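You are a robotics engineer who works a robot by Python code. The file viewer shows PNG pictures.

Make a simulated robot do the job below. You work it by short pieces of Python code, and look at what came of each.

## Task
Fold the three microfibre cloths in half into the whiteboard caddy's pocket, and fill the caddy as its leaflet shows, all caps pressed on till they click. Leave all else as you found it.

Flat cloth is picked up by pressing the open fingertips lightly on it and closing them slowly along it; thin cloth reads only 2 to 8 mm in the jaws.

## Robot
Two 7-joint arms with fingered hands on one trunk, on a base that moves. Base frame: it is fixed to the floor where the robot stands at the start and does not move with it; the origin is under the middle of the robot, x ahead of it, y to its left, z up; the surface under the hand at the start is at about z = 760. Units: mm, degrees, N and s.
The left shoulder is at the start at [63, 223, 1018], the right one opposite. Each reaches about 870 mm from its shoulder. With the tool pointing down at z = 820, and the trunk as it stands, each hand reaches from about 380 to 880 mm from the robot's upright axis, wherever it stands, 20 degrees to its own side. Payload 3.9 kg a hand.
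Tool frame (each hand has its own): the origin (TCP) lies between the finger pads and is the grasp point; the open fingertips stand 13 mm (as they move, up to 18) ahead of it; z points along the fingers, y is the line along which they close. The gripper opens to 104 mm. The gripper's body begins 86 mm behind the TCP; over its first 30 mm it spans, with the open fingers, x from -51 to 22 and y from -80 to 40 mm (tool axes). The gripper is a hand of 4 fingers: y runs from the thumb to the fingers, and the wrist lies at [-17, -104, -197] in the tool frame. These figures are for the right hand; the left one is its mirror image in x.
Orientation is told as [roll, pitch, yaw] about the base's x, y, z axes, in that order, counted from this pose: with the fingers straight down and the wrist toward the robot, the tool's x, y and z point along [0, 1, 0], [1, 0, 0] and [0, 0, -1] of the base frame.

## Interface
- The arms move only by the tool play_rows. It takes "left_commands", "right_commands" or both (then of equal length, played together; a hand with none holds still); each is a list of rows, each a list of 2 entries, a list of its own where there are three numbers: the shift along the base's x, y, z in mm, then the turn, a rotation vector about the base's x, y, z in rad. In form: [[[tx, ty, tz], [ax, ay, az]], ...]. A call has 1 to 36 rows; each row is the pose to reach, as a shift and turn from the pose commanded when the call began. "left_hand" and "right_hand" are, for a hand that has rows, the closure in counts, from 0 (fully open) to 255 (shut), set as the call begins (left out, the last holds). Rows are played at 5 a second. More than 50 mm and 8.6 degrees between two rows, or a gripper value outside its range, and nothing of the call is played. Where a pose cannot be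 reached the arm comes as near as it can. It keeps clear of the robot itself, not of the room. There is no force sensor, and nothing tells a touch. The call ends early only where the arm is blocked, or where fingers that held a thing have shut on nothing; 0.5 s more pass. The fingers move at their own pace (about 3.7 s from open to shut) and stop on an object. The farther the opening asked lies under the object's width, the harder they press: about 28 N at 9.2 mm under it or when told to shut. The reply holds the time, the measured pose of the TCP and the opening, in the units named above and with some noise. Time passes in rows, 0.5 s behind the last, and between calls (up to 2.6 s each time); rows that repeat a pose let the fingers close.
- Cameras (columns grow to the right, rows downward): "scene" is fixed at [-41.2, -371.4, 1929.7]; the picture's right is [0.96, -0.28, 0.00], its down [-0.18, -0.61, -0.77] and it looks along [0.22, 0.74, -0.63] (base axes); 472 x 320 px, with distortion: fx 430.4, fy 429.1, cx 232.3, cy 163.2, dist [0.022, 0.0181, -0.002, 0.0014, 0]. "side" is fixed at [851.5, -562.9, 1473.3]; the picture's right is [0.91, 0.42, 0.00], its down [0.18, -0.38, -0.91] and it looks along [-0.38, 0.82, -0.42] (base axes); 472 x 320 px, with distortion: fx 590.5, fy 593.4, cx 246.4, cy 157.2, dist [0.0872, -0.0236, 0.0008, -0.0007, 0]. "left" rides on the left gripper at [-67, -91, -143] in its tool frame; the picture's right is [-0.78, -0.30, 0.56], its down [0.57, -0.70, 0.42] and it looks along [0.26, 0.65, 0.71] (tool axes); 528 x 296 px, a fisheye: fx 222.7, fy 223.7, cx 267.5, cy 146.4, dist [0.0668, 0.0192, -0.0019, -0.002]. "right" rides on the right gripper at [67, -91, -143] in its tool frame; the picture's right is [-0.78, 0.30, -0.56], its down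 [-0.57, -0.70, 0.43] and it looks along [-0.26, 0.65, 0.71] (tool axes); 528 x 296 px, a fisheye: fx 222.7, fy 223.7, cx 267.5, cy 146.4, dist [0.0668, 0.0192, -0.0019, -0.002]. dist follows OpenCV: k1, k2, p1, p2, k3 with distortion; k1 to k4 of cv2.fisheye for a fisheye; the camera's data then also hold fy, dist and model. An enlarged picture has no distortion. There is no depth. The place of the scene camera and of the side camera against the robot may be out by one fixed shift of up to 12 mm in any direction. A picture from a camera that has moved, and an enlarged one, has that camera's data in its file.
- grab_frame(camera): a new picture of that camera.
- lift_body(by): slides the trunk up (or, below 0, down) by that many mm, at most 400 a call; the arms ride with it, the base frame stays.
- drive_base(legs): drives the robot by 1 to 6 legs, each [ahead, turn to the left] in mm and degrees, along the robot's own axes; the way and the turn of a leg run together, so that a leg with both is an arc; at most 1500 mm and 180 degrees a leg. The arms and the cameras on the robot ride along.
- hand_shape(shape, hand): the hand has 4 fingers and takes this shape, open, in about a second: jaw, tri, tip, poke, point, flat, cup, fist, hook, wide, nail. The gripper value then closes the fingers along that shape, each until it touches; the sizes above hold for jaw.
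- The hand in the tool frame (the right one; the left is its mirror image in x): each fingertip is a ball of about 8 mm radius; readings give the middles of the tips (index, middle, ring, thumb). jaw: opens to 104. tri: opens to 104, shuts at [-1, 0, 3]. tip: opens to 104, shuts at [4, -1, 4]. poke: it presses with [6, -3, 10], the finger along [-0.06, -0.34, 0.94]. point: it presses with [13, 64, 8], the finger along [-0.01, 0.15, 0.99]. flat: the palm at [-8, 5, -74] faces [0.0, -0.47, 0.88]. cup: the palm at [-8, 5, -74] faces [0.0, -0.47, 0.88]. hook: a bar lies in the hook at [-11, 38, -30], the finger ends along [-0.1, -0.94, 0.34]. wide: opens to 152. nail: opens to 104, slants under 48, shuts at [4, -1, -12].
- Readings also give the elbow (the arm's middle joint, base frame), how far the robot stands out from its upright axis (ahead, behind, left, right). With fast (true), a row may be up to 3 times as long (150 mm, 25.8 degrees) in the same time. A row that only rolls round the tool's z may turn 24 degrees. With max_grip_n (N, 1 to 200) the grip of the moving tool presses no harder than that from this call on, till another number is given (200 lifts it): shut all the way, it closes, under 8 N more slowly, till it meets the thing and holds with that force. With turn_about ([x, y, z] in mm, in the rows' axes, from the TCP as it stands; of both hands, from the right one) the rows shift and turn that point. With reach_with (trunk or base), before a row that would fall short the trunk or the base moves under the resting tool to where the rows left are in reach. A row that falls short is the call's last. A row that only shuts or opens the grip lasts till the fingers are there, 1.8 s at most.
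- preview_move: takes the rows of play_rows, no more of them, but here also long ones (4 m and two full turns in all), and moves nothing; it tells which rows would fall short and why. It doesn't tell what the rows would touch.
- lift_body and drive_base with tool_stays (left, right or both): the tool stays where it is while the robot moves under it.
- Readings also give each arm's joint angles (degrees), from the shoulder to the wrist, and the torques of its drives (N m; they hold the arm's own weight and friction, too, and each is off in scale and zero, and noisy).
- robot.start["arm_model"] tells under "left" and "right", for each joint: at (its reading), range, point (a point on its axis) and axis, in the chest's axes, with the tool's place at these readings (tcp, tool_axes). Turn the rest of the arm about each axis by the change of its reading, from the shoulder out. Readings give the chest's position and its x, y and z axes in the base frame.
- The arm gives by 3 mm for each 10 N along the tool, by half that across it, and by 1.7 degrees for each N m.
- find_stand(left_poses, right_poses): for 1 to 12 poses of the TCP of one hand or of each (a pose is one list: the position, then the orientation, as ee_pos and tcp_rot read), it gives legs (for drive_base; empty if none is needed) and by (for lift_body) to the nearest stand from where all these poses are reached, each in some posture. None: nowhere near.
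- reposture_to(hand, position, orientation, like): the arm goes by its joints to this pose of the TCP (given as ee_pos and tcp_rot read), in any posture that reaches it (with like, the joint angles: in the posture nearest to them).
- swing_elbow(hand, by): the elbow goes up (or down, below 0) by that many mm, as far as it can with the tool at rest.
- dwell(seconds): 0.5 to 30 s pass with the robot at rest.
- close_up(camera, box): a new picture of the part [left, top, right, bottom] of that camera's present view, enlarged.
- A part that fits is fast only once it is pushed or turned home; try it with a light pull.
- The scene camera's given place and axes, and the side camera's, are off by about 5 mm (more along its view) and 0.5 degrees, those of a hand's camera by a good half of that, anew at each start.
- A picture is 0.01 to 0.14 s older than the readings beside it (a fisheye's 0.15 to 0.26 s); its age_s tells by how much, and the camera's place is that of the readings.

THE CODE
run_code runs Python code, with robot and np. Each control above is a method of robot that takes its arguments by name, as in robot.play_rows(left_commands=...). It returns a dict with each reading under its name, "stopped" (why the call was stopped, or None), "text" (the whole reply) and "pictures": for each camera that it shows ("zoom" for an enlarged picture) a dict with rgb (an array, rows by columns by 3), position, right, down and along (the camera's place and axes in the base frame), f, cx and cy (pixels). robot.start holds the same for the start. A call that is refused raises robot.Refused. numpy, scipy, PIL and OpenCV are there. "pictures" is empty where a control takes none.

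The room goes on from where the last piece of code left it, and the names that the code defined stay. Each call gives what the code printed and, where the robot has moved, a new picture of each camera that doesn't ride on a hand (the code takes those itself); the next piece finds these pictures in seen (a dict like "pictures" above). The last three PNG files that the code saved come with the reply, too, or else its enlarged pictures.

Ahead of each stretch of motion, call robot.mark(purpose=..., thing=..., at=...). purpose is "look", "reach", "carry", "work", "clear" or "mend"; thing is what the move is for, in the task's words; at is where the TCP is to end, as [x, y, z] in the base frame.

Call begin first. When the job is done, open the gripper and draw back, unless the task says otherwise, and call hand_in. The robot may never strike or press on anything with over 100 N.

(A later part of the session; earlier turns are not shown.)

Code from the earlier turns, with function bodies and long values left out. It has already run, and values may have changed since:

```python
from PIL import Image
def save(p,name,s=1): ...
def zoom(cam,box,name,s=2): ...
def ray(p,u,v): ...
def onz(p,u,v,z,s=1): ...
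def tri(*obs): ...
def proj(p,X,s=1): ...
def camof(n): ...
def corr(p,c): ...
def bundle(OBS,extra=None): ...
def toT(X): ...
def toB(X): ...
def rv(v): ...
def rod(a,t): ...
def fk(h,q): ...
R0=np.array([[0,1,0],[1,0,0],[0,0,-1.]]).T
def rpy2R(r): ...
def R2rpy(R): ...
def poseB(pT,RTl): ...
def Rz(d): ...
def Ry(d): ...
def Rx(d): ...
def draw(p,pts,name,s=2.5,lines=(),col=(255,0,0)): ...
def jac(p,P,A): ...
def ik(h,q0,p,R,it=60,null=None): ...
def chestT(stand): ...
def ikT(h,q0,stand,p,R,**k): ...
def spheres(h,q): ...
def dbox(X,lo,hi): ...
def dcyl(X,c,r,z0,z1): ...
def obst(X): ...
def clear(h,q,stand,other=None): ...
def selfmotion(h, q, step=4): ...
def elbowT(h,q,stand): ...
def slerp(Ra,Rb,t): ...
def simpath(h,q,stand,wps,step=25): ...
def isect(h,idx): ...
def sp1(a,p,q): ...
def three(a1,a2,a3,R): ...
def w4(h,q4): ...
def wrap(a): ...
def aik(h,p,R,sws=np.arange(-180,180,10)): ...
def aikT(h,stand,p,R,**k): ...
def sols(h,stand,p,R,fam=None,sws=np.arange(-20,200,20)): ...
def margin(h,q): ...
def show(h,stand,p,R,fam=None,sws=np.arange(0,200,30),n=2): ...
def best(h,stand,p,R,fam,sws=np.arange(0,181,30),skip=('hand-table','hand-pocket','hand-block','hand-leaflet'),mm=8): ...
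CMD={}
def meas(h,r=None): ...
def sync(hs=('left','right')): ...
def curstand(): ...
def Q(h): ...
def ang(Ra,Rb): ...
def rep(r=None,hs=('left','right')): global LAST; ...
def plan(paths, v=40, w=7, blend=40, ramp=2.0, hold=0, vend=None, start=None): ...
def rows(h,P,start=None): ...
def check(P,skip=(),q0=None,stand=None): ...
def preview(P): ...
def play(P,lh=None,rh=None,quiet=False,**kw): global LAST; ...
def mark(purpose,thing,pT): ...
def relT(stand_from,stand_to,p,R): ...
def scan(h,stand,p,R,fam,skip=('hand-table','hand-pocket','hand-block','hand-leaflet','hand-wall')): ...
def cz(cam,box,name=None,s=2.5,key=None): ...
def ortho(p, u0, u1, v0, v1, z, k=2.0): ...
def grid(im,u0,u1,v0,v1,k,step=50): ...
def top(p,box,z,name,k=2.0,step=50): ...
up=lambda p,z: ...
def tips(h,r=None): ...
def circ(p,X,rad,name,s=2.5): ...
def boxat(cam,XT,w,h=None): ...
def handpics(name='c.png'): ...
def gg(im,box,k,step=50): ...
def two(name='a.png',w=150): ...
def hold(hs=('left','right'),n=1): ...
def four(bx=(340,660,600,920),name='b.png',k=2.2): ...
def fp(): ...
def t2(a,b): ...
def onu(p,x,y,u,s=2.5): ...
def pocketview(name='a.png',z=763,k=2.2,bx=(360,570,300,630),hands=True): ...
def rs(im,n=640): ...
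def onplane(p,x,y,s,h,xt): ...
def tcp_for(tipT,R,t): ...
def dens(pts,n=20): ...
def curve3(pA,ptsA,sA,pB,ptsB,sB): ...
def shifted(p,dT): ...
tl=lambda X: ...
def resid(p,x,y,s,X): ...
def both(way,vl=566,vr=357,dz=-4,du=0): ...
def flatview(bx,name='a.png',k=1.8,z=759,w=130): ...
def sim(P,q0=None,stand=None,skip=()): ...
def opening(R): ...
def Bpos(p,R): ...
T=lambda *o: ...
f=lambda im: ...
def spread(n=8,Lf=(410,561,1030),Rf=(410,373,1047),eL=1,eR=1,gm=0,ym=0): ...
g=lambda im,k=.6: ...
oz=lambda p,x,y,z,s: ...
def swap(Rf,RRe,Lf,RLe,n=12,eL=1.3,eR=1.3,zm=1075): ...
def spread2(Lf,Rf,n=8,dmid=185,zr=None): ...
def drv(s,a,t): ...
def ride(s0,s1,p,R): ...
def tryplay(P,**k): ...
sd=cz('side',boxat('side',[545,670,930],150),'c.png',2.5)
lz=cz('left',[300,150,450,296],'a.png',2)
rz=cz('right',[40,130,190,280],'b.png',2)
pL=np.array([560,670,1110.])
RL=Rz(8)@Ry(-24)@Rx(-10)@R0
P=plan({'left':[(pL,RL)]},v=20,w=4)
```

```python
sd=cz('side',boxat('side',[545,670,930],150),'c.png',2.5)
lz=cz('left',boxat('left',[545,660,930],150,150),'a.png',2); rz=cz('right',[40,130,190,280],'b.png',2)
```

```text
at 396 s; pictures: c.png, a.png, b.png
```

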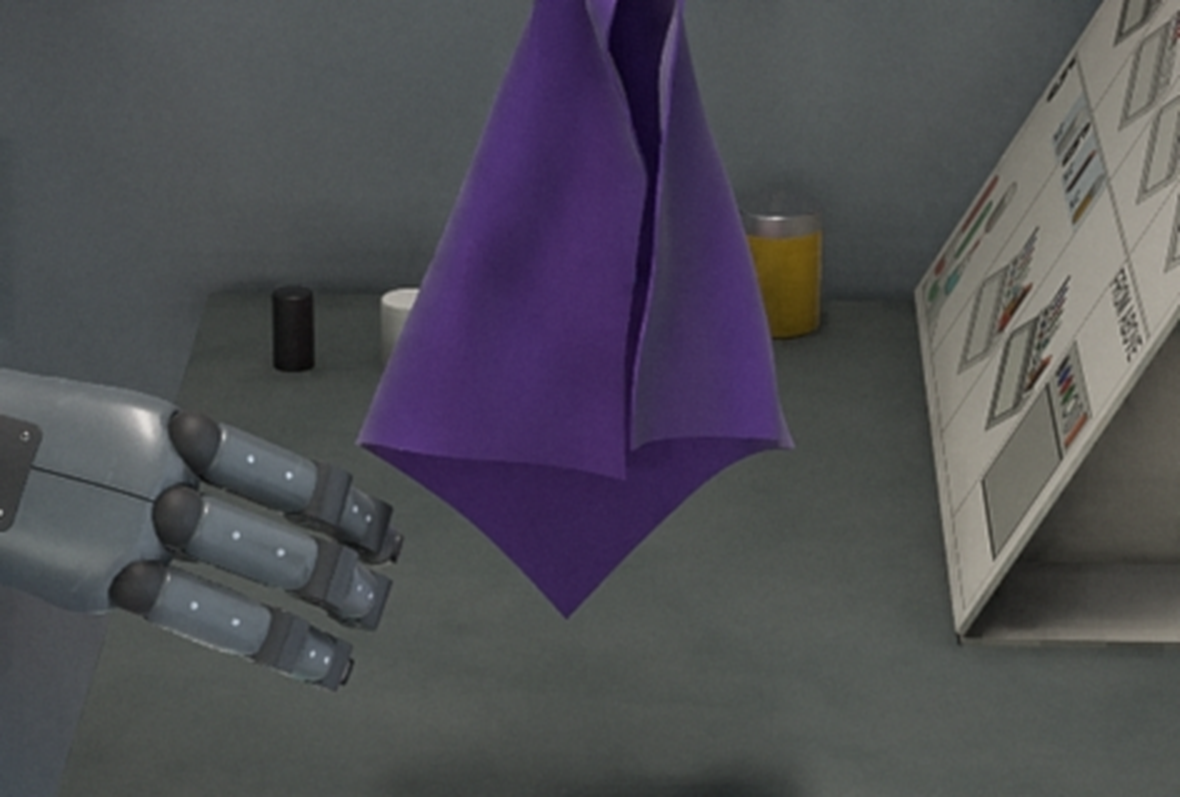

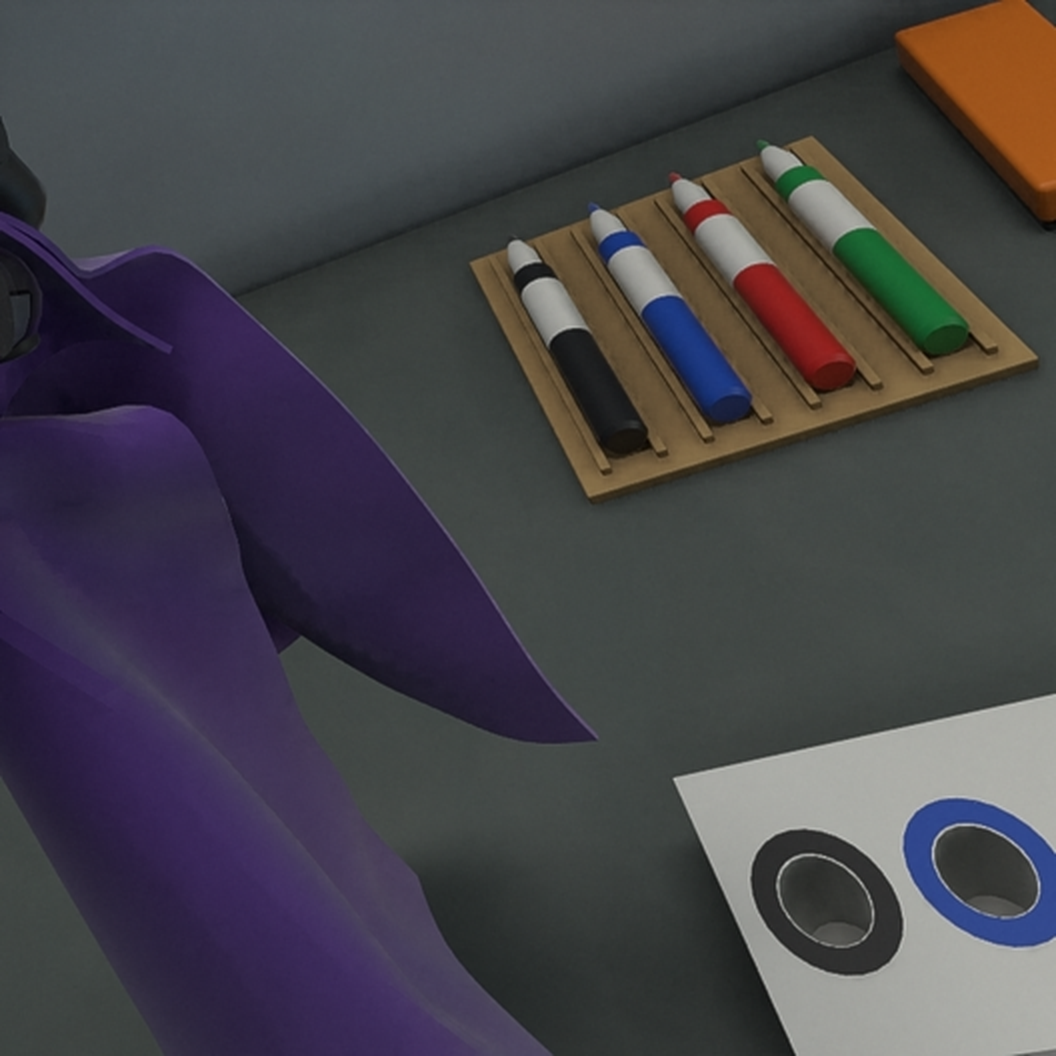

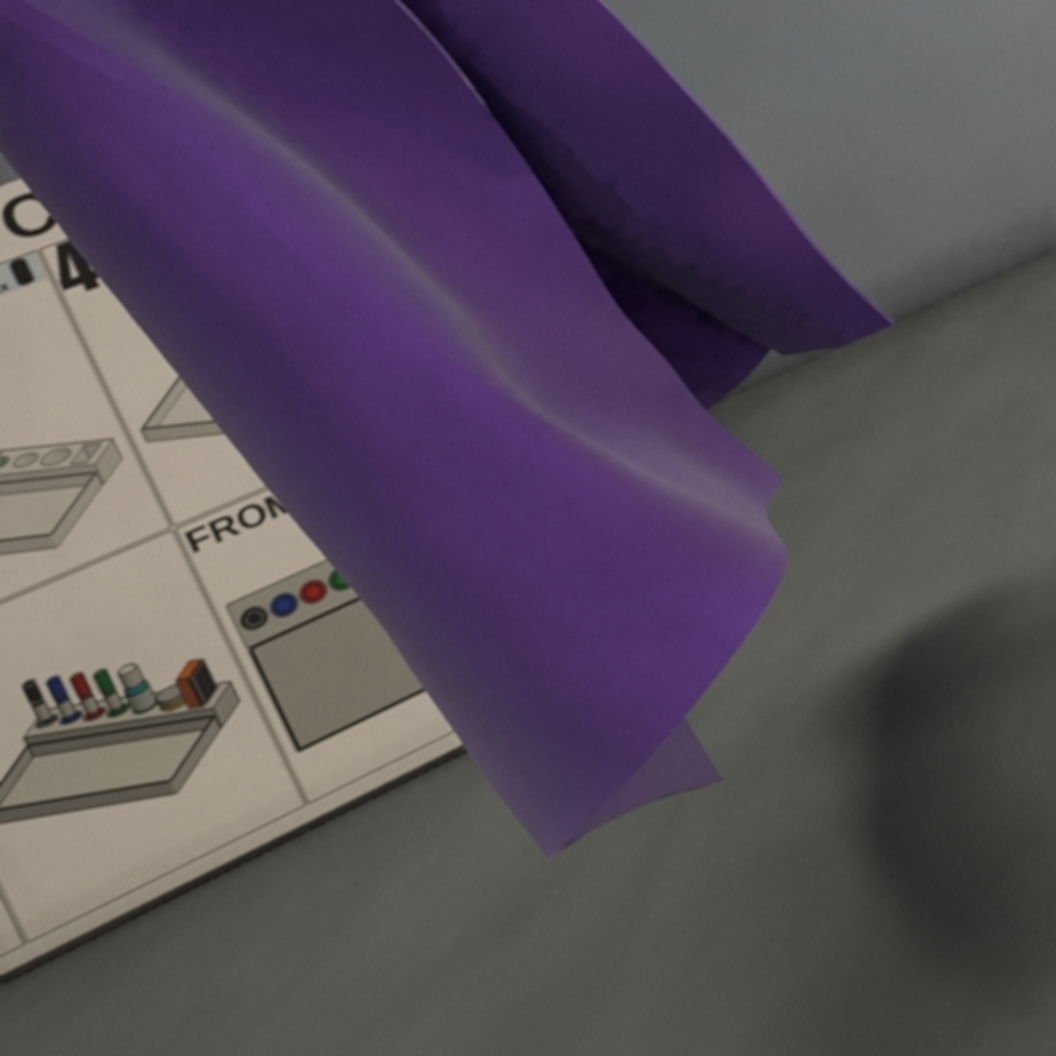

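```python
print('B',T((lz,598,740,2),(sd,632,452,2.5)),T((rz,894,324,2),(sd,632,452,2.5)),T((rz,894,324,2),(lz,598,740,2)))
print('D',T((lz,418,878,2),(sd,625,478,2.5)),T((rz,780,478,2),(sd,625,478,2.5)))
print('B bottom',curve3(rz,[(894,324),(845,346),(790,354),(700,315),(620,265)],2,lz,[(598,740),(530,742),(460,718),(380,682),(300,636)],2))
print('B bottom',curve3(lz,[(598,740),(530,742),(460,718),(380,682),(300,636)],2,sd,[(632,452),(650,442),(700,437),(750,437),(793,447)],2.5))
print('B side',curve3(lz,[(598,740),(545,675),(490,597),(420,497),(340,400)],2,sd,[(632,452),(636,400),(647,300),(655,200),(661,90)],2.5))
print('D bottom',curve3(rz,[(780,478),(770,515),(788,560),(745,640),(685,720),(620,790),(552,855)],2,sd,[(625,478),(570,468),(500,458),(430,451),(358,442)],2.5))
```

```text
B (array([561.2, 625.4, 928.2]), [1.7, 1.7]) (array([559.7, 620.2, 929.2]), [0.1, 0.1]) (array([565.3, 624.2, 925.5]), [1.8, 1.8])
D (array([558. , 675.5, 899.6]), [1.2, 1.2]) (array([556.7, 669.9, 900.3]), [0.8, 0.8])
B bottom [[565.3 624.2 925.5   1.8]
 [567.3 637.7 925.1   0.1]
 [580.9 657.2 923.6   0.1]
 [584.6 671.1 945.5   0.1]
 [574.6 671.9 971.9   0.6]]
B bottom [[562.7 625.7 929.1   0. ]
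 [567.2 639.2 926.1   0.1]
 [577.4 652.2 922.5   0. ]
 [592.9 668.5 917.2   0. ]
 [615.5 687.8 907.    0.5]]
B side [[ 560.2  625.4  933.9    0.1]
 [ 561.9  628.6  958.6    0.2]
 [ 564.   630.7  984.     0.2]
 [ 566.2  633.1 1014.4    0. ]
 [ 567.4  636.9 1043.2    0.2]]
D bottom [[549.4 665.7 904.1   0. ]
 [526.1 660.  909.9   0. ]
 [491.1 642.1 920.5   0. ]
 [473.6 647.6 920.4   0.1]
 [465.2 659.6 916.5   0.4]
 [463.8 675.9 910.    0.9]
 [462.6 691.8 904.2   0.8]]
at 396 s; pictures: none, as the robot has not moved
```

```python
pL0,RL0=CMD['left']; B0=np.array([560.5,621,928.5]); dy=-20
pL=pL0+[0,0,0]; RL=Rz(dy)@RL0; B=pL+Rz(dy)@(B0-pL0); RR=Rz(-32)@Ry(-10)@Rx(60)@R0
az=np.radians(62+dy); G=B+16*np.array([np.cos(az),np.sin(az),0])+[1,1,23]-RR[:,2]*3-[1,1,0]
pre=G-45*np.array([np.cos(np.radians(52)),np.sin(np.radians(52)),0]); print(B,G,pre)
P=plan({'left':[(pL,RL)],'right':[(pre,RR)]},v=22,w=3.5); q=check(P)
check(plan({'left':[(pL,RL)],'right':[(G,RR)]},start={'left':(pL,RL),'right':(pre,RR)}),q0=q)
if preview(P):
    mark('reach','purple cloth',pre); play(P,rh=165)
```

```text
[543.7 623.8 928.5] [554.  632.4 953. ] [526.3 597.  953. ]
  sim left rows 8 err 0.0 margin 37 q [ 63.  56. -40. 101.  72. -51.  24.] el [  88.  849. 1109.] [(54, 'elbow-jug', 4), (88, 'elbow-disp', 0), (136, 'cam-ocam', 7), (140, 'cap-ocam', 2)]
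  sim right rows 8 err 0.0 margin 15 q [ 111.   33. -112.  105. -149.   78.    8.] el [ 364.  267. 1262.] [(132, 'wrist-chest', 0), (136, 'cam-ocam', 7), (140, 'cam-ocap', 2), (155, 'hand-pocket', 0)]
  sim left rows 3 err 0.0 margin 43 q [ 63.  56. -40. 101.  72. -51.  24.] el [  88.  849. 1109.] [(54, 'elbow-jug', 0), (91, 'elbow-disp', 0), (120, 'cam-ocam', 2), (252, 'elbow-chest', 0)]
  sim right rows 3 err 0.0 margin 16 q [ 109.   29. -111.   94. -148.   73.    4.] el [ 363.  287. 1248.] [(120, 'cam-ocam', 2), (155, 'hand-block', 2), (166, 'hand-pocket', 0), (179, 'elbow-chest', 2)]
  preview: every row is in reach
t 398.7 stopped: None stand [ -57.5  361.2   21.1 1131.2]
  NOTE ["left joints allow a turn about the tool's z of: [90.0, -160.0]", "right joints allow a turn about the tool's z of: [300.0, -40.0]"]
  left [ 560.7  670.2 1109.5] rpy [-10.  -24.  -11.9] err [ 0.7  0.2 -0.5] 0.1 w 0.0 q [ 64.  56. -40. 101.  72. -50.  25.] el [  88.  849. 1110.] [(54, 'elbow-jug'), (92, 'elbow-disp')]
  right [526.6 597.4 952. ] rpy [ 60.   -9.8 -32.1] err [ 0.3  0.5 -1. ] 0.2 w 36.7 q [ 111.   34. -112.  105. -149.   78.    8.] el [ 365.  267. 1261.] [(136, 'cam-ocam'), (162, 'hand-block')]
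at 399 s; pictures: scene, side
```

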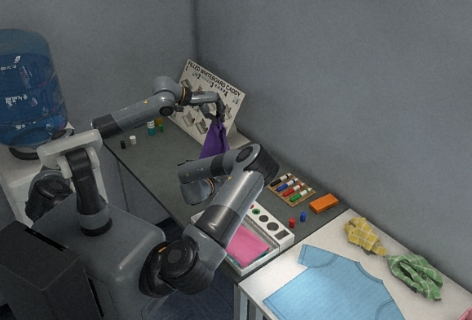

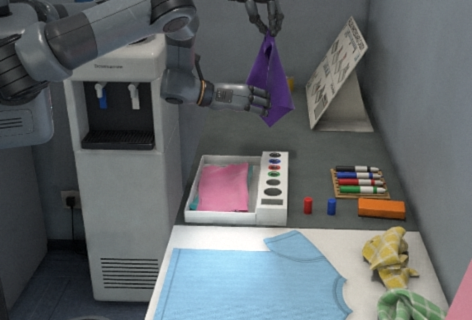

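```python
lz=cz('left',boxat('left',B+[-5,-10,10],110,110),'a.png',2); rz=cz('right',boxat('right',B+[-5,-10,15],150,150),'b.png',2)
sd=cz('side',boxat('side',B+[-10,-10,30],120),'c.png',2.5)
```

```text
at 399 s; pictures: a.png, b.png, c.png
```

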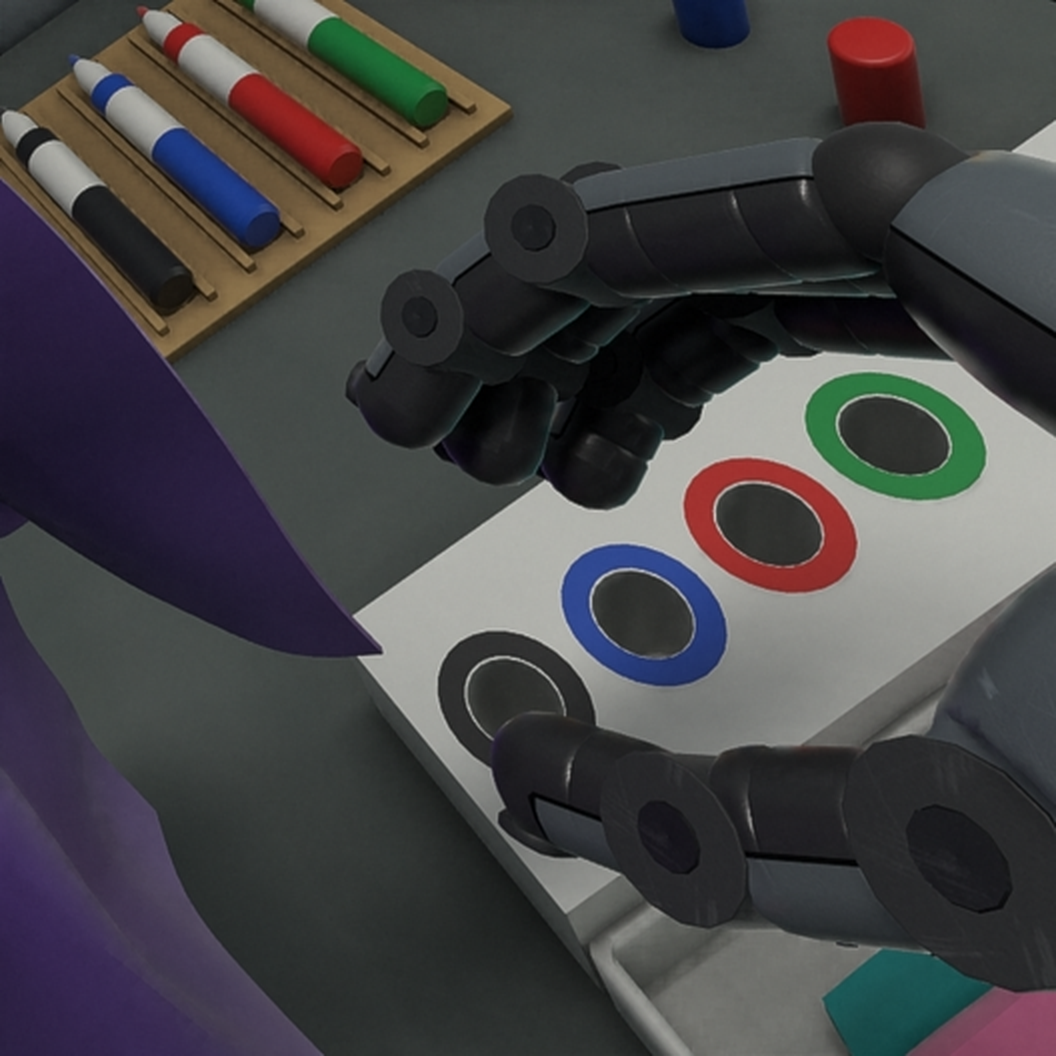

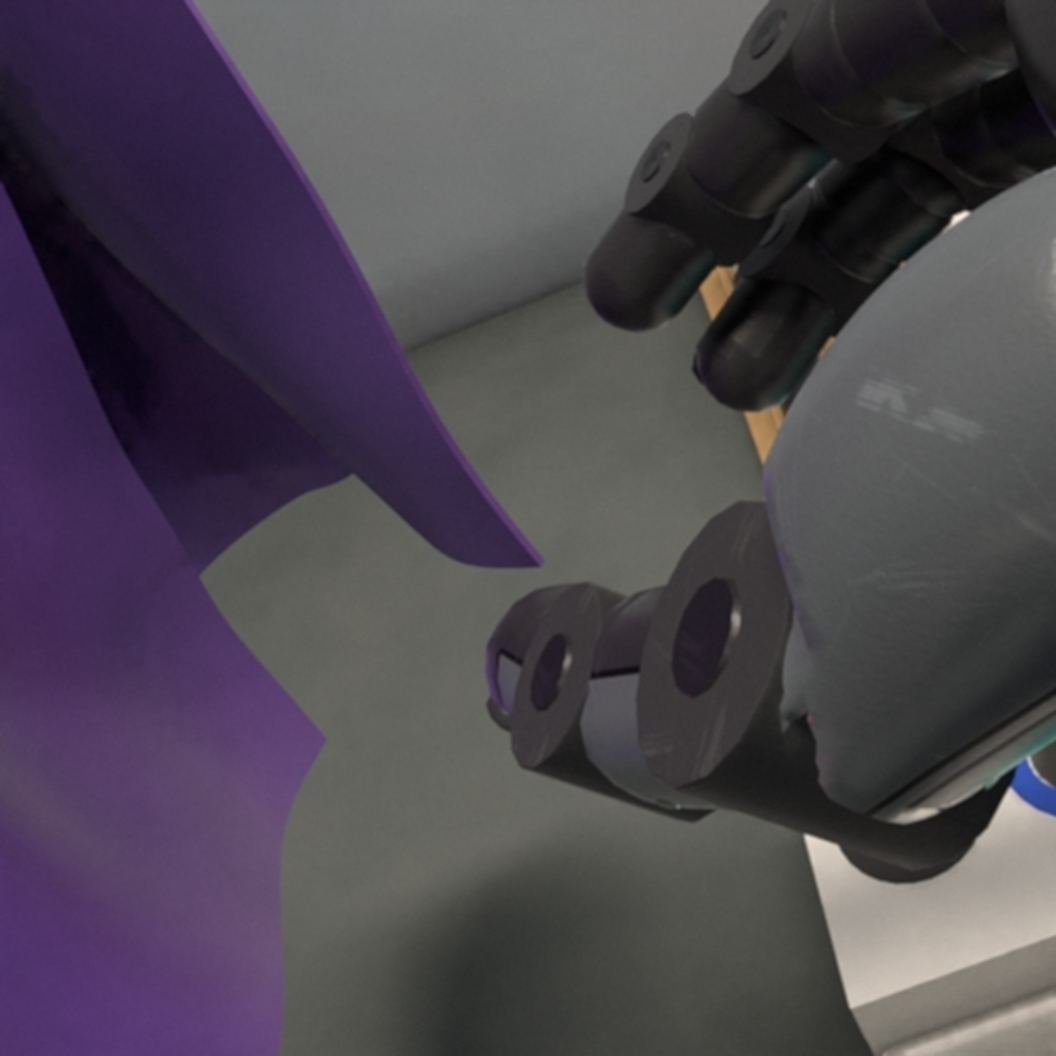

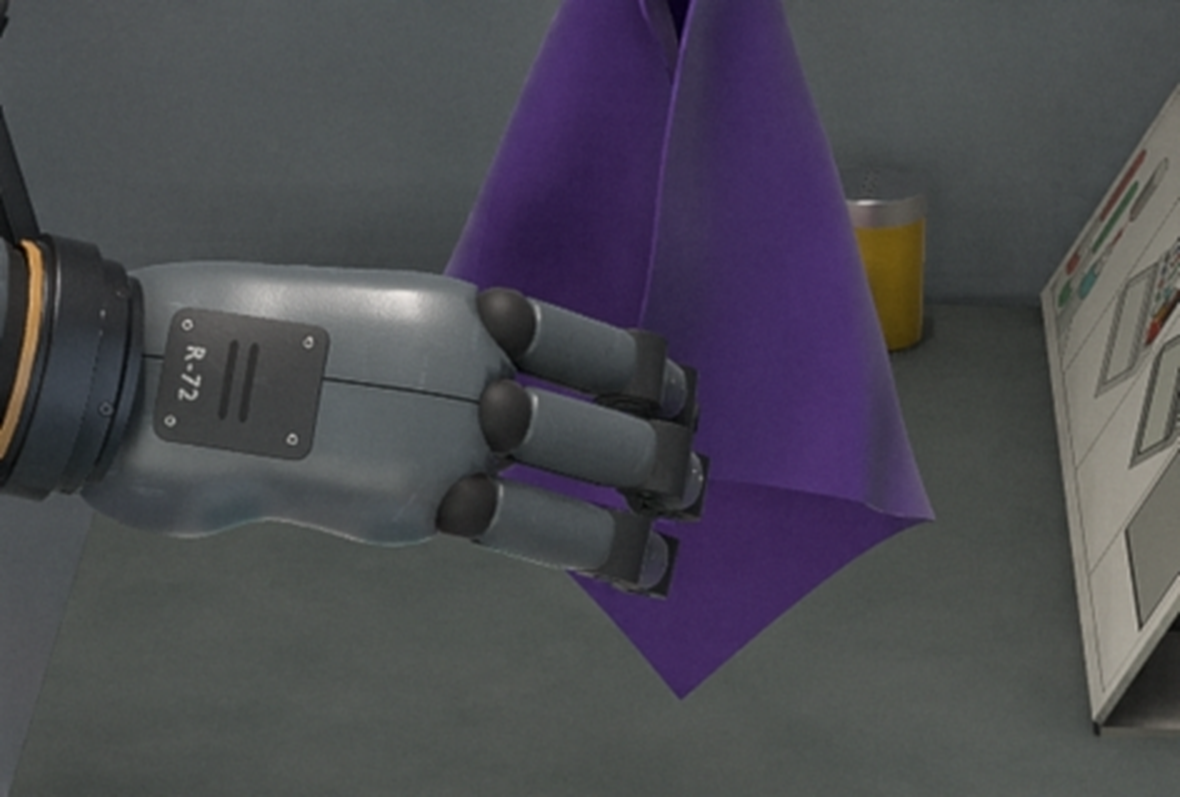

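```python
tp=tips('right'); offs=[]
for nm,t,px in[('idx',tp[0],(402,402)),('thumb',tp[3],(540,762))]:
    o,d=ray(lz,px[0]/2-.5,px[1]/2-.5); r_=t-o; off=(o+d*(r_@d))-t; offs.append(toT(t+off)-toT(t)); print(nm,offs[-1].round(1))
lzs=shifted(lz,-np.mean(offs,0))
print('B',T((lzs,382,652,2),(rz,543,565,2)))
print('bottom',curve3(rz,[(543,565),(480,566),(440,548),(400,514),(355,474)],2,lzs,[(382,652),(300,655),(240,638),(170,606),(80,555),(25,520)],2))
print('side',curve3(rz,[(543,565),(470,468),(410,360),(340,230)],2,lzs,[(382,652),(320,585),(270,515),(215,425),(160,352),(80,260)],2))
```

```text
idx [ 3.3  8.1 -0. ]
thumb [5.7 8.6 0.9]
B (array([536.1, 619. , 932.4]), [0.2, 0.2])
bottom [[537.  619.5 931.6   0.1]
 [545.  629.9 928.8   0. ]
 [551.  635.7 929.9   0. ]
 [537.7 633.7 948.6   0. ]
 [526.9 632.3 964.9   0. ]]
side [[536.1 619.  932.4   0.2]
 [536.5 621.7 952.4   0. ]
 [540.5 622.9 969.2   0. ]
 [542.2 623.2 989.7   0.1]]
at 399 s; pictures: none, as the robot has not moved
```

```python
G=np.array([546.5,631,954.])
mark('reach','purple cloth',G); play(plan({'right':[(G,RR)]},v=14,w=6),quiet=True)
play(hold(('right',),3),rh=255,max_grip_n=14)
lz=cz('left',boxat('left',G+[0,0,10],110,110)); rz=cz('right',boxat('right',G,130,130))
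Image.fromarray(np.hstack([f(rz['rgb']),f(lz['rgb'])])).resize((1480,740),Image.LANCZOS).save('a.png')
pL,RL=CMD['left']; pR,RR=CMD['right']; print(np.linalg.norm(pL-pR))
```

```text
t 403.1 stopped: None stand [ -57.6  361.3   21.1 1131.2]
  NOTE ["right joints allow a turn about the tool's z of: [300.0, -40.0]"]
  right [547.2 631.5 953.4] rpy [ 60.   -9.8 -32.1] err [ 0.7  0.5 -0.6] 0.2 w 0.0 q [ 109.   29. -110.   95. -148.   74.    4.] el [ 364.  285. 1248.] [(119, 'cam-ocam'), (157, 'hand-block')]
161.36681815044875
at 403 s; pictures: scene, side, a.png
```

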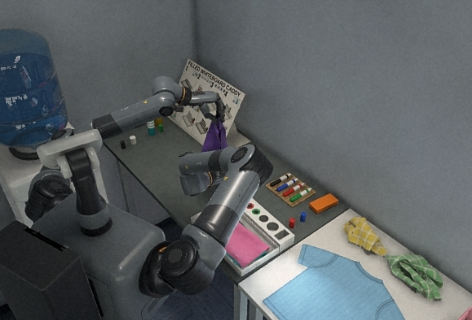

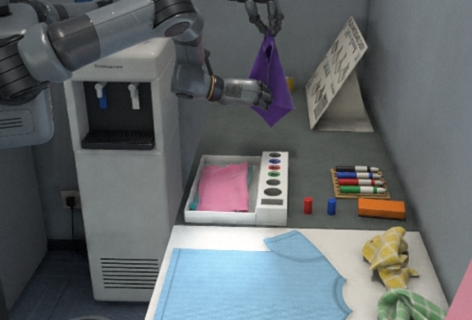

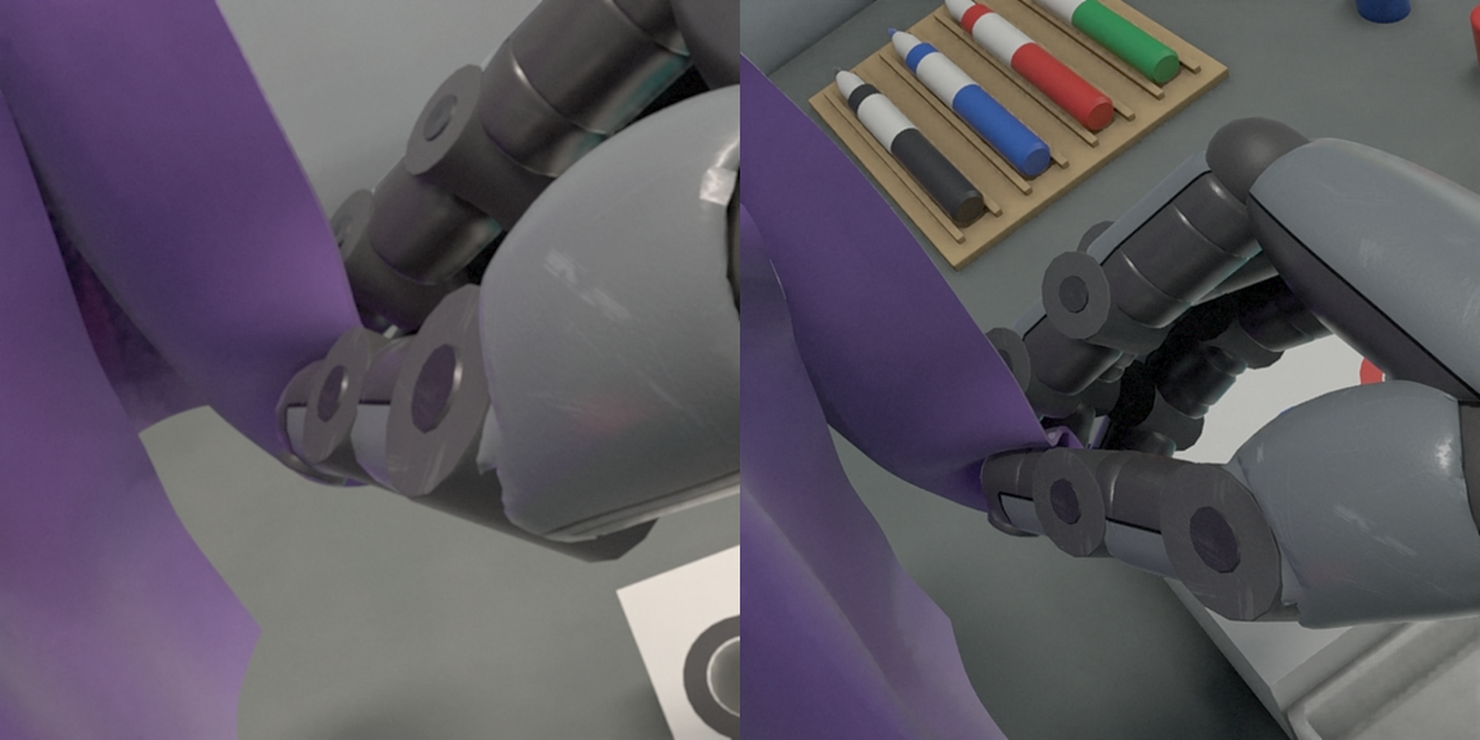

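```python
def swap(Rf,RRe,Lf,RLe,n=12,eL=1.3,eR=1.3,zm=1085,D=152):
    Lf=np.array(Lf,float);Rf=np.array(Rf,float); d0=pR-pL; d1=Rf-Lf; dm=np.array([0,-185.,0]); out={'left':[],'right':[]}
    def sl(a,b,t):
        na,nb=np.linalg.norm(a),np.linalg.norm(b); th=np.arccos(a@b/na/nb); return (np.sin((1-t)*th)*a/na+np.sin(t*th)*b/nb)/np.sin(th)
    m0=(pL+pR)/2; m1=(Lf+Rf)/2
    for t in np.linspace(0,1,n+1)[1:]:
        d=(sl(d0,dm,2*t) if t<.5 else sl(dm,d1,2*t-1))*np.interp(t,[0,.15,.85,1],[np.linalg.norm(d0),D,D,np.linalg.norm(d1)])
        m=m0+(m1-m0)*t; m[2]+=(zm-(m0[2]+m1[2])/2)*np.sin(np.pi*t)*.6
        out['left'].append((m-d/2,slerp(RL,RLe,1-(1-t)**eL))); out['right'].append((m+d/2,slerp(RR,RRe,t**eR if eR>=1 else 1-(1-t)**(1/eR))))
    return out
RRe=Rz(-18)@Ry(-3)@Rx(5)@R0; RLe=Rz(10)@Ry(-18)@Rx(-60)@R0
for eL,eR in[(1,1),(1.5,1),(1.5,1.4),(2,1.4)]:
    W=swap((468,410,1125),RRe,(485,462,982),RLe,eL=eL,eR=eR); P=plan(W,v=22,w=5.5); print(eL,eR); check(P)
for a,b in zip(W['left'],W['right']): print(a[0].round(0),b[0].round(0))
```

```text
1 1
  sim left rows 19 err 0.0 margin 25 q [ 27.  31. -42. 118.  34. -33.  68.] el [ 34. 765. 917.] [(41, 'elbow-jug', 7), (45, 'elbow-disp', 10), (108, 'cam-ocam', 3), (158, 'fore-chest', 18)]
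  sim right rows 19 err 0.1 margin 18 q [ 142.   71. -116.  110.  -87.   82.  -82.] el [ 274.   83. 1368.] [(108, 'cam-ocam', 3), (164, 'hand-block', 0), (168, 'hand-ocam', 18), (173, 'hand-pocket', 0)]
1.5 1
  sim left rows 19 err 0.1 margin 26 q [ 27.  31. -41. 118.  34. -33.  67.] el [ 34. 764. 916.] [(41, 'elbow-jug', 7), (43, 'elbow-disp', 10), (112, 'cam-ocam', 3), (157, 'fore-chest', 18)]
  sim right rows 19 err 0.1 margin 18 q [ 142.   71. -116.  110.  -87.   82.  -82.] el [ 274.   83. 1368.] [(112, 'cam-ocam', 3), (164, 'hand-block', 0), (168, 'hand-ocam', 18), (173, 'hand-pocket', 0)]
1.5 1.4
  sim left rows 19 err 0.1 margin 26 q [ 27.  31. -41. 118.  34. -33.  67.] el [ 34. 764. 916.] [(41, 'elbow-jug', 7), (43, 'elbow-disp', 10), (119, 'cam-ocam', 0), (157, 'fore-chest', 18)]
  sim right rows 19 err 0.0 margin 17 q [ 144.   71. -118.  110.  -86.   81.  -82.] el [ 271.   85. 1372.] [(119, 'cam-ocam', 0), (163, 'hand-block', 0), (168, 'hand-ocam', 18), (172, 'hand-pocket', 0)]
2 1.4
  sim left rows 19 err 0.1 margin 26 q [ 27.  31. -41. 118.  34. -33.  67.] el [ 34. 764. 916.] [(42, 'elbow-disp', 10), (42, 'elbow-jug', 6), (119, 'cam-ocam', 0), (157, 'fore-chest', 18)]
  sim right rows 19 err 0.0 margin 17 q [ 144.   71. -118.  110.  -86.   81.  -82.] el [ 271.   85. 1372.] [(119, 'cam-ocam', 0), (163, 'hand-block', 0), (168, 'hand-ocam', 18), (172, 'hand-pocket', 0)]
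[ 553.  668. 1110.] [541. 598. 971.]
[ 546.  663. 1107.] [535. 567. 990.]
[ 538.  657. 1102.] [ 530.  537. 1009.]
[ 530.  648. 1094.] [ 525.  510. 1029.]
[ 523.  635. 1082.] [ 520.  487. 1049.]
[ 515.  619. 1068.] [ 515.  467. 1068.]
[ 510.  600. 1054.] [ 507.  451. 1084.]
[ 506.  577. 1038.] [ 499.  438. 1098.]
[ 501.  552. 1023.] [ 491.  427. 1109.]
[ 496.  524. 1008.] [ 483.  420. 1118.]
[491. 494. 994.] [ 475.  414. 1123.]
[485. 462. 982.] [ 468.  410. 1125.]
at 403 s; pictures: none, as the robot has not moved
```

```python
W=swap((468,410,1125),RRe,(485,462,982),RLe,eL=1.2,eR=1); P=plan(W,v=22,w=5.5)
if preview(P):
    mark('work','purple cloth',(485,462,982)); play(P)
    p0=np.array([485,462,982.]); bk=np.array([-4,56,-26.])
    mark('clear','purple cloth',p0+bk)
    play({'left':[(p0+bk*np.array([t,t,t*t]),RLe) for t in(0,0,.04,.14,.3,.5,.7,.88,1)]},lh=170)
```

```text
preview: every row is in reach
t 407.8 stopped: None stand [ -57.5  360.9   21.1 1131.4]
  NOTE ["left joints allow a turn about the tool's z of: [360.0, -130.0]", "right joints allow a turn about the tool's z of: [280.0, -70.0]"]
  left [485.  460.4 984. ] rpy [-60.5 -18.1  10.1] err [ 0.  -1.6  2. ] 0.5 w 0.0 q [ 27.  31. -41. 118.  34. -33.  67.] el [ 34. 762. 915.] [(126, 'elbow-disp'), (152, 'elbow-jug')]
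  right [ 469.2  410.  1122.9] rpy [  5.   -2.9 -17.9] err [ 1.2  0.  -2.1] 0.1 w 0.0 q [ 142.   71. -115.  110.  -87.   82.  -82.] el [ 275.   84. 1367.] [(166, 'hand-ocam'), (224, 'elbow-chest')]
t 410.9 stopped: None stand [ -57.6  361.2   21.1 1131.4]
  NOTE ["left joints allow a turn about the tool's z of: [360.0, -140.0]"]
  left [481.6 517.6 955.7] rpy [-60.2 -18.   10. ] err [ 0.6 -0.4 -0.3] 0.2 w 34.8 q [ 26.  41. -40. 117.  47. -24.  60.] el [  7. 802. 940.] [(86, 'elbow-disp'), (109, 'elbow-jug')]
at 411 s; pictures: scene, side
```

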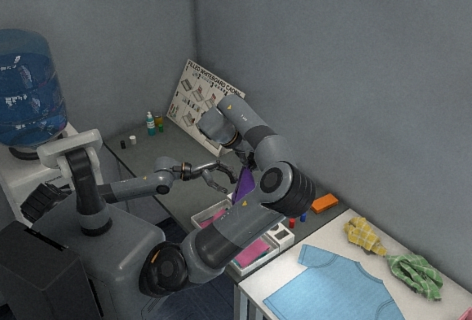

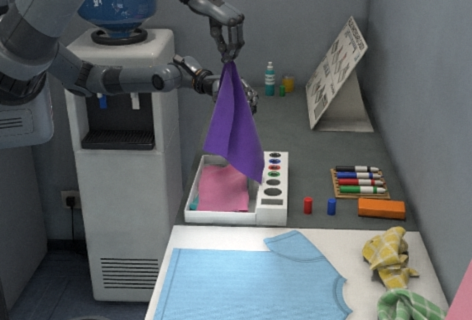

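```python
sd=cz('side',boxat('side',[470,430,950],260),'b.png',2.5)
l,rr=handpics('c.png')
```

```text
at 412 s; pictures: b.png, c.png
```

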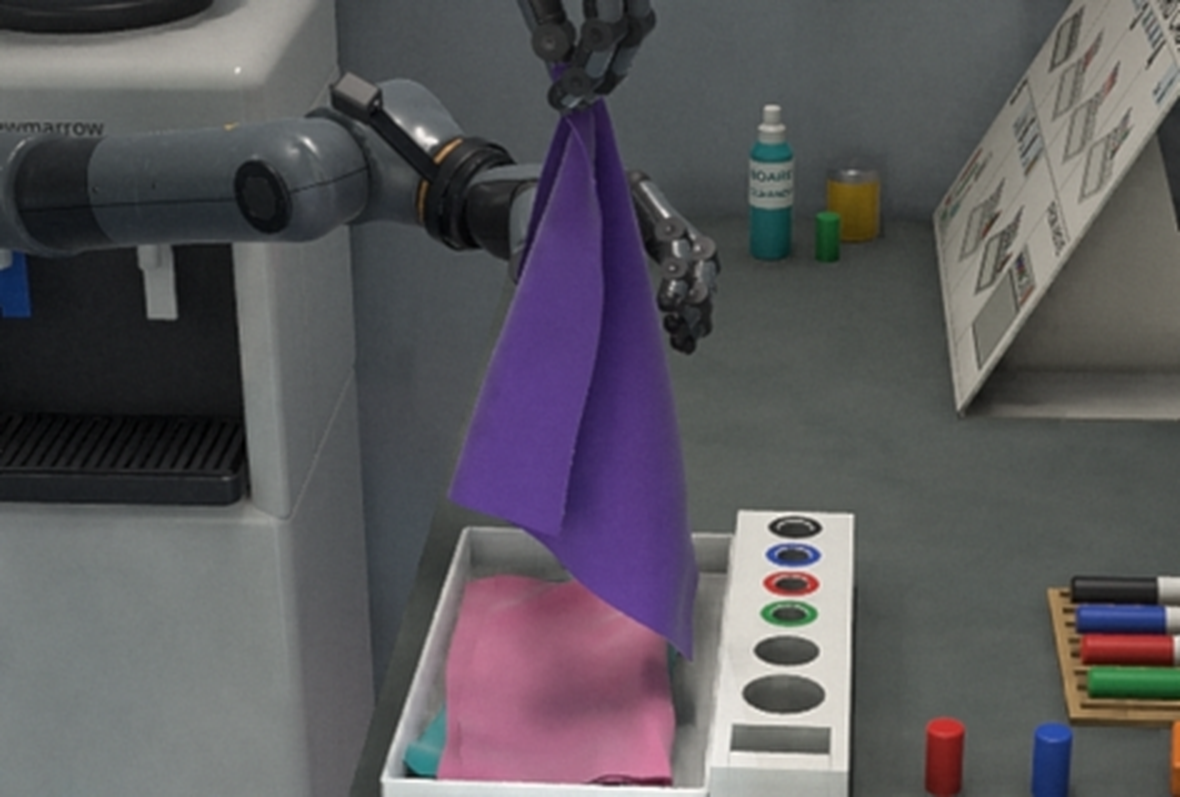

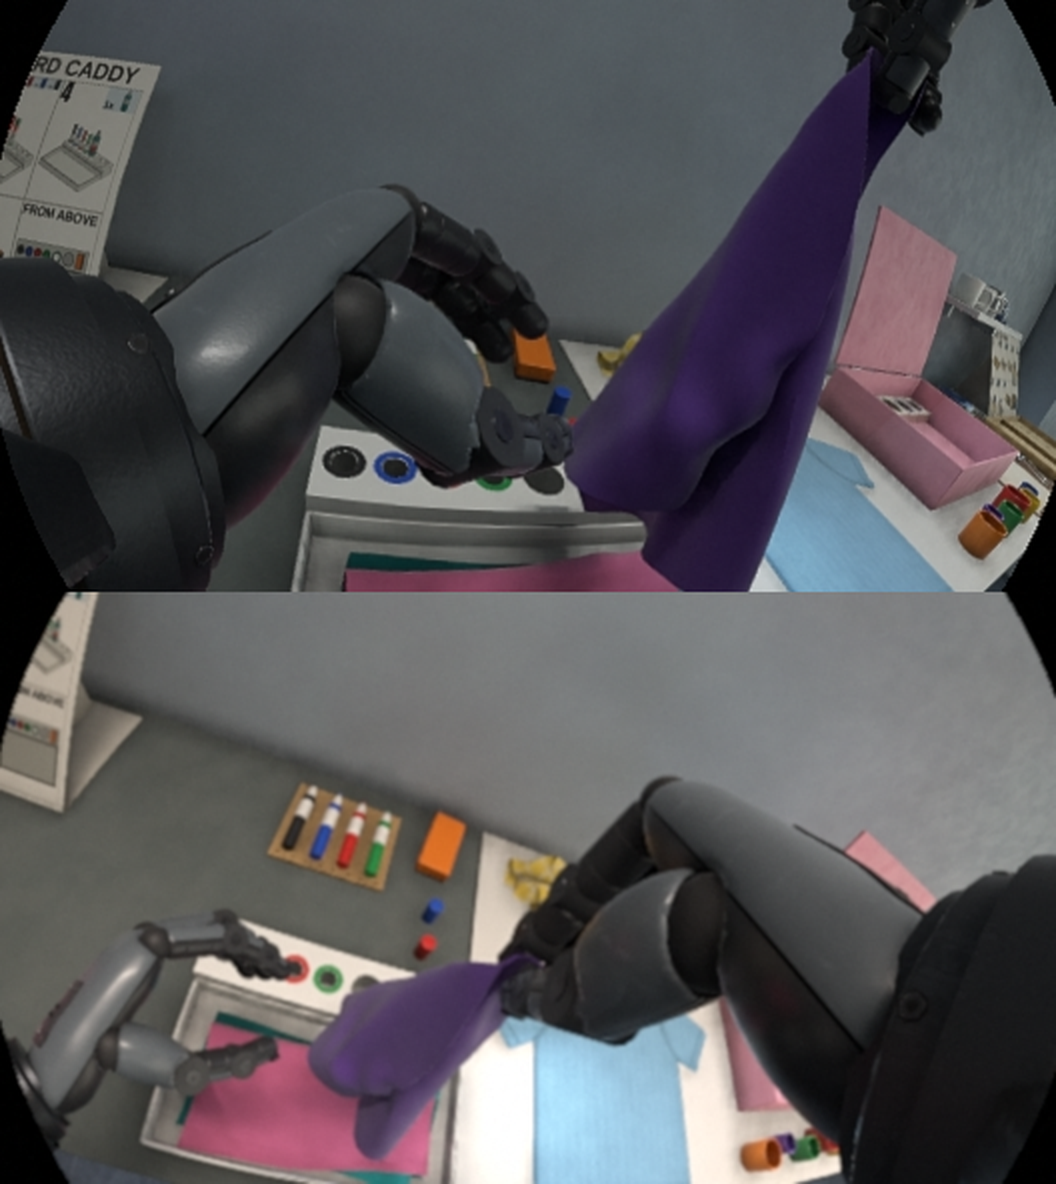

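```python
lz=cz('left',[270,140,426,296],'a.png',2); rz=cz('right',[140,165,280,296],'b.png',2)
lz2=cz('left',[405,0,485,80],'c.png',1.5)
```

```text
at 415 s; pictures: a.png, b.png, c.png
```

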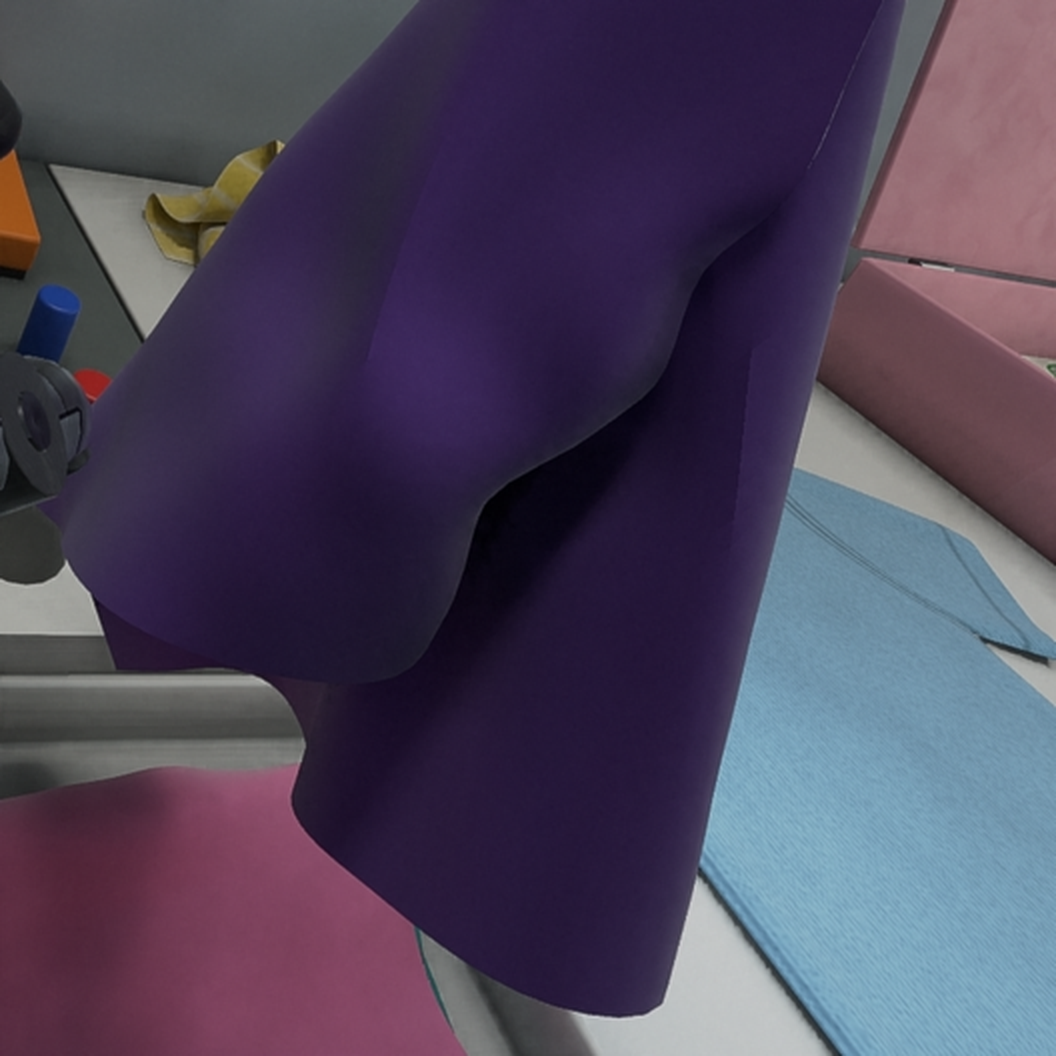

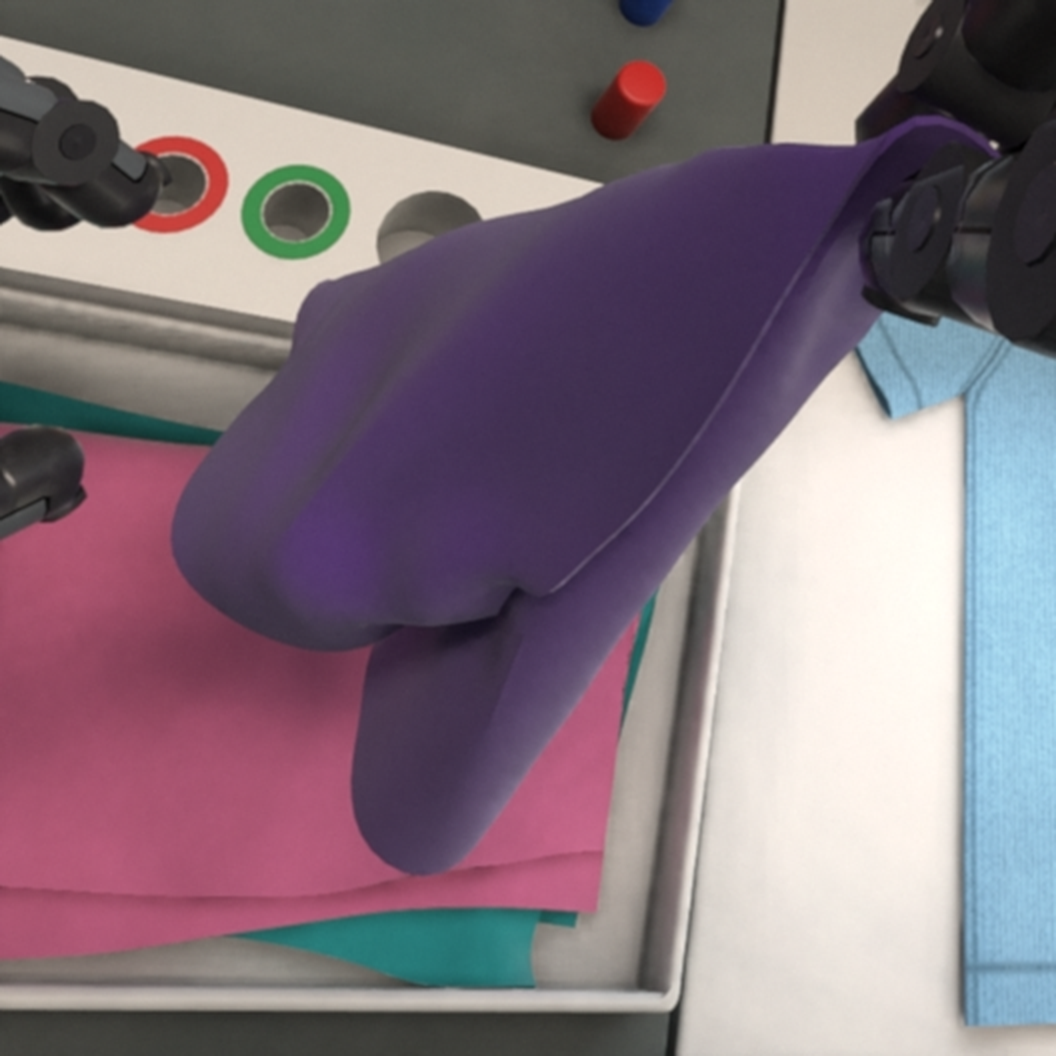

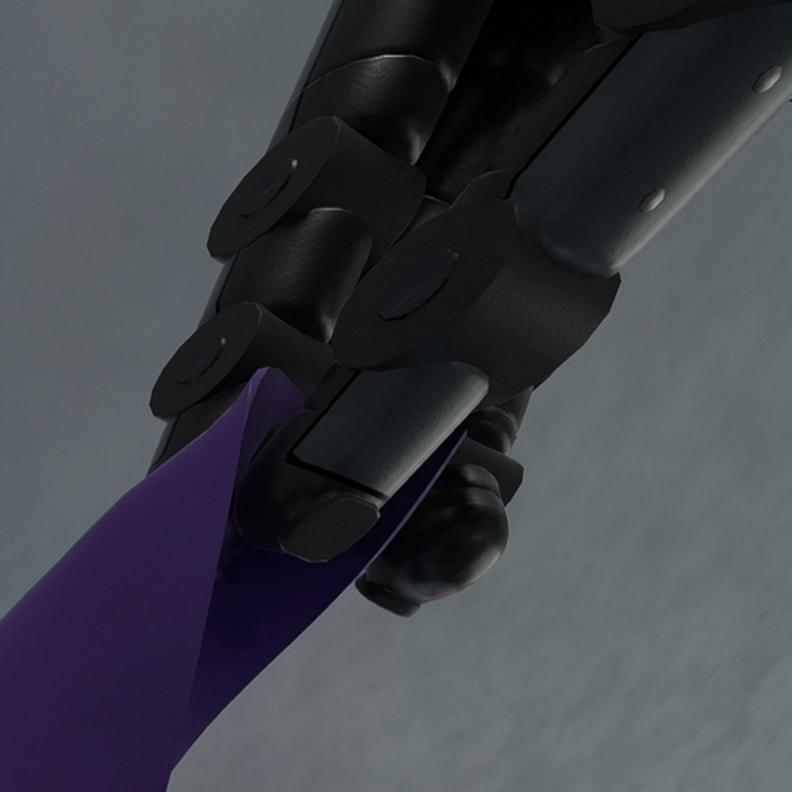

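```python
for yaw,al,g in[(-18,-10,-30),(-30,-10,-30),(-10,-15,-25),(0,-10,-35),(-18,-20,-20),(-18,0,-40)]:
    RRn=Rz(yaw)@Ry(-al)@Rx(g)@R0; print(yaw,al,g)
    P=plan({'right':[((468,400,1130),RRn)]},v=20,w=5); check(P)
```

```text
-18 -10 -30
  sim right rows 9 err 0.0 margin 11 q [ 135.   51. -117.   83.  -74.  104. -113.] el [ 303.  185. 1371.] [(182, 'cam-ocam', 8), (187, 'elbow-chest', 8), (375, 'hand-wall', 8), (383, 'hand-block', 8)]
-30 -10 -30
  sim right rows 10 err 0.0 margin 6 q [ 134.   48. -119.   78.  -71.  109. -106.] el [ 309.  198. 1365.] [(184, 'elbow-chest', 9), (198, 'cam-ocam', 9), (370, 'hand-wall', 9), (382, 'hand-block', 9)]
-10 -15 -25
  sim right rows 9 err 0.0 margin 16 q [ 135.   56. -115.   86.  -73.   99. -119.] el [ 304.  158. 1367.] [(196, 'cam-ocam', 8), (198, 'elbow-chest', 8), (373, 'hand-wall', 8), (384, 'hand-block', 8)]
0 -10 -35
  sim right rows 11 err 0.1 margin 17 q [ 137.   53. -116.   90.  -80.   98. -127.] el [ 296.  177. 1377.] [(154, 'cam-ocam', 10), (189, 'elbow-chest', 10), (381, 'hand-block', 10), (386, 'hand-wall', 10)]
-18 -20 -20
  sim right rows 9 err 0.0 margin 15 q [ 133.   58. -115.   84.  -68.  100. -114.] el [ 310.  148. 1359.] [(203, 'elbow-chest', 8), (213, 'cam-ocam', 0), (364, 'hand-wall', 8), (382, 'hand-block', 8)]
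-18 0 -40
  sim right rows 11 err 0.0 margin 6 q [ 137.   43. -120.   82.  -80.  109. -113.] el [ 295.  226. 1376.] [(138, 'cam-ocam', 10), (172, 'elbow-chest', 10), (378, 'hand-block', 10), (385, 'hand-wall', 10)]
at 415 s; pictures: none, as the robot has not moved
```

```python
RRn=Rz(-10)@Ry(15)@Rx(-30)@R0; pRn=np.array([468,405,1130.])
P=plan({'right':[(pRn,RRn)]},v=20,w=5.5); check(P)
if preview(P):
    mark('work','purple cloth',pRn); play(P)
```

```text
sim right rows 9 err 0.0 margin 14 q [ 134.   52. -116.   83.  -73.  101. -122.] el [ 306.  179. 1367.] [(183, 'cam-ocam', 8), (190, 'elbow-chest', 8), (372, 'hand-wall', 8), (381, 'hand-block', 8)]
  preview: every row is in reach
t 418.3 stopped: None stand [ -57.6  361.1   21.1 1131.6]
  NOTE ["right joints allow a turn about the tool's z of: [50.0, -50.0]"]
  right [ 468.2  405.  1129.7] rpy [-30.2  14.8 -10. ] err [ 0.2 -0.  -0.3] 0.3 w 0.0 q [ 134.   52. -116.   83.  -74.  102. -122.] el [ 307.  179. 1367.] [(182, 'cam-ocam'), (190, 'elbow-chest')]
at 418 s; pictures: scene, side
```

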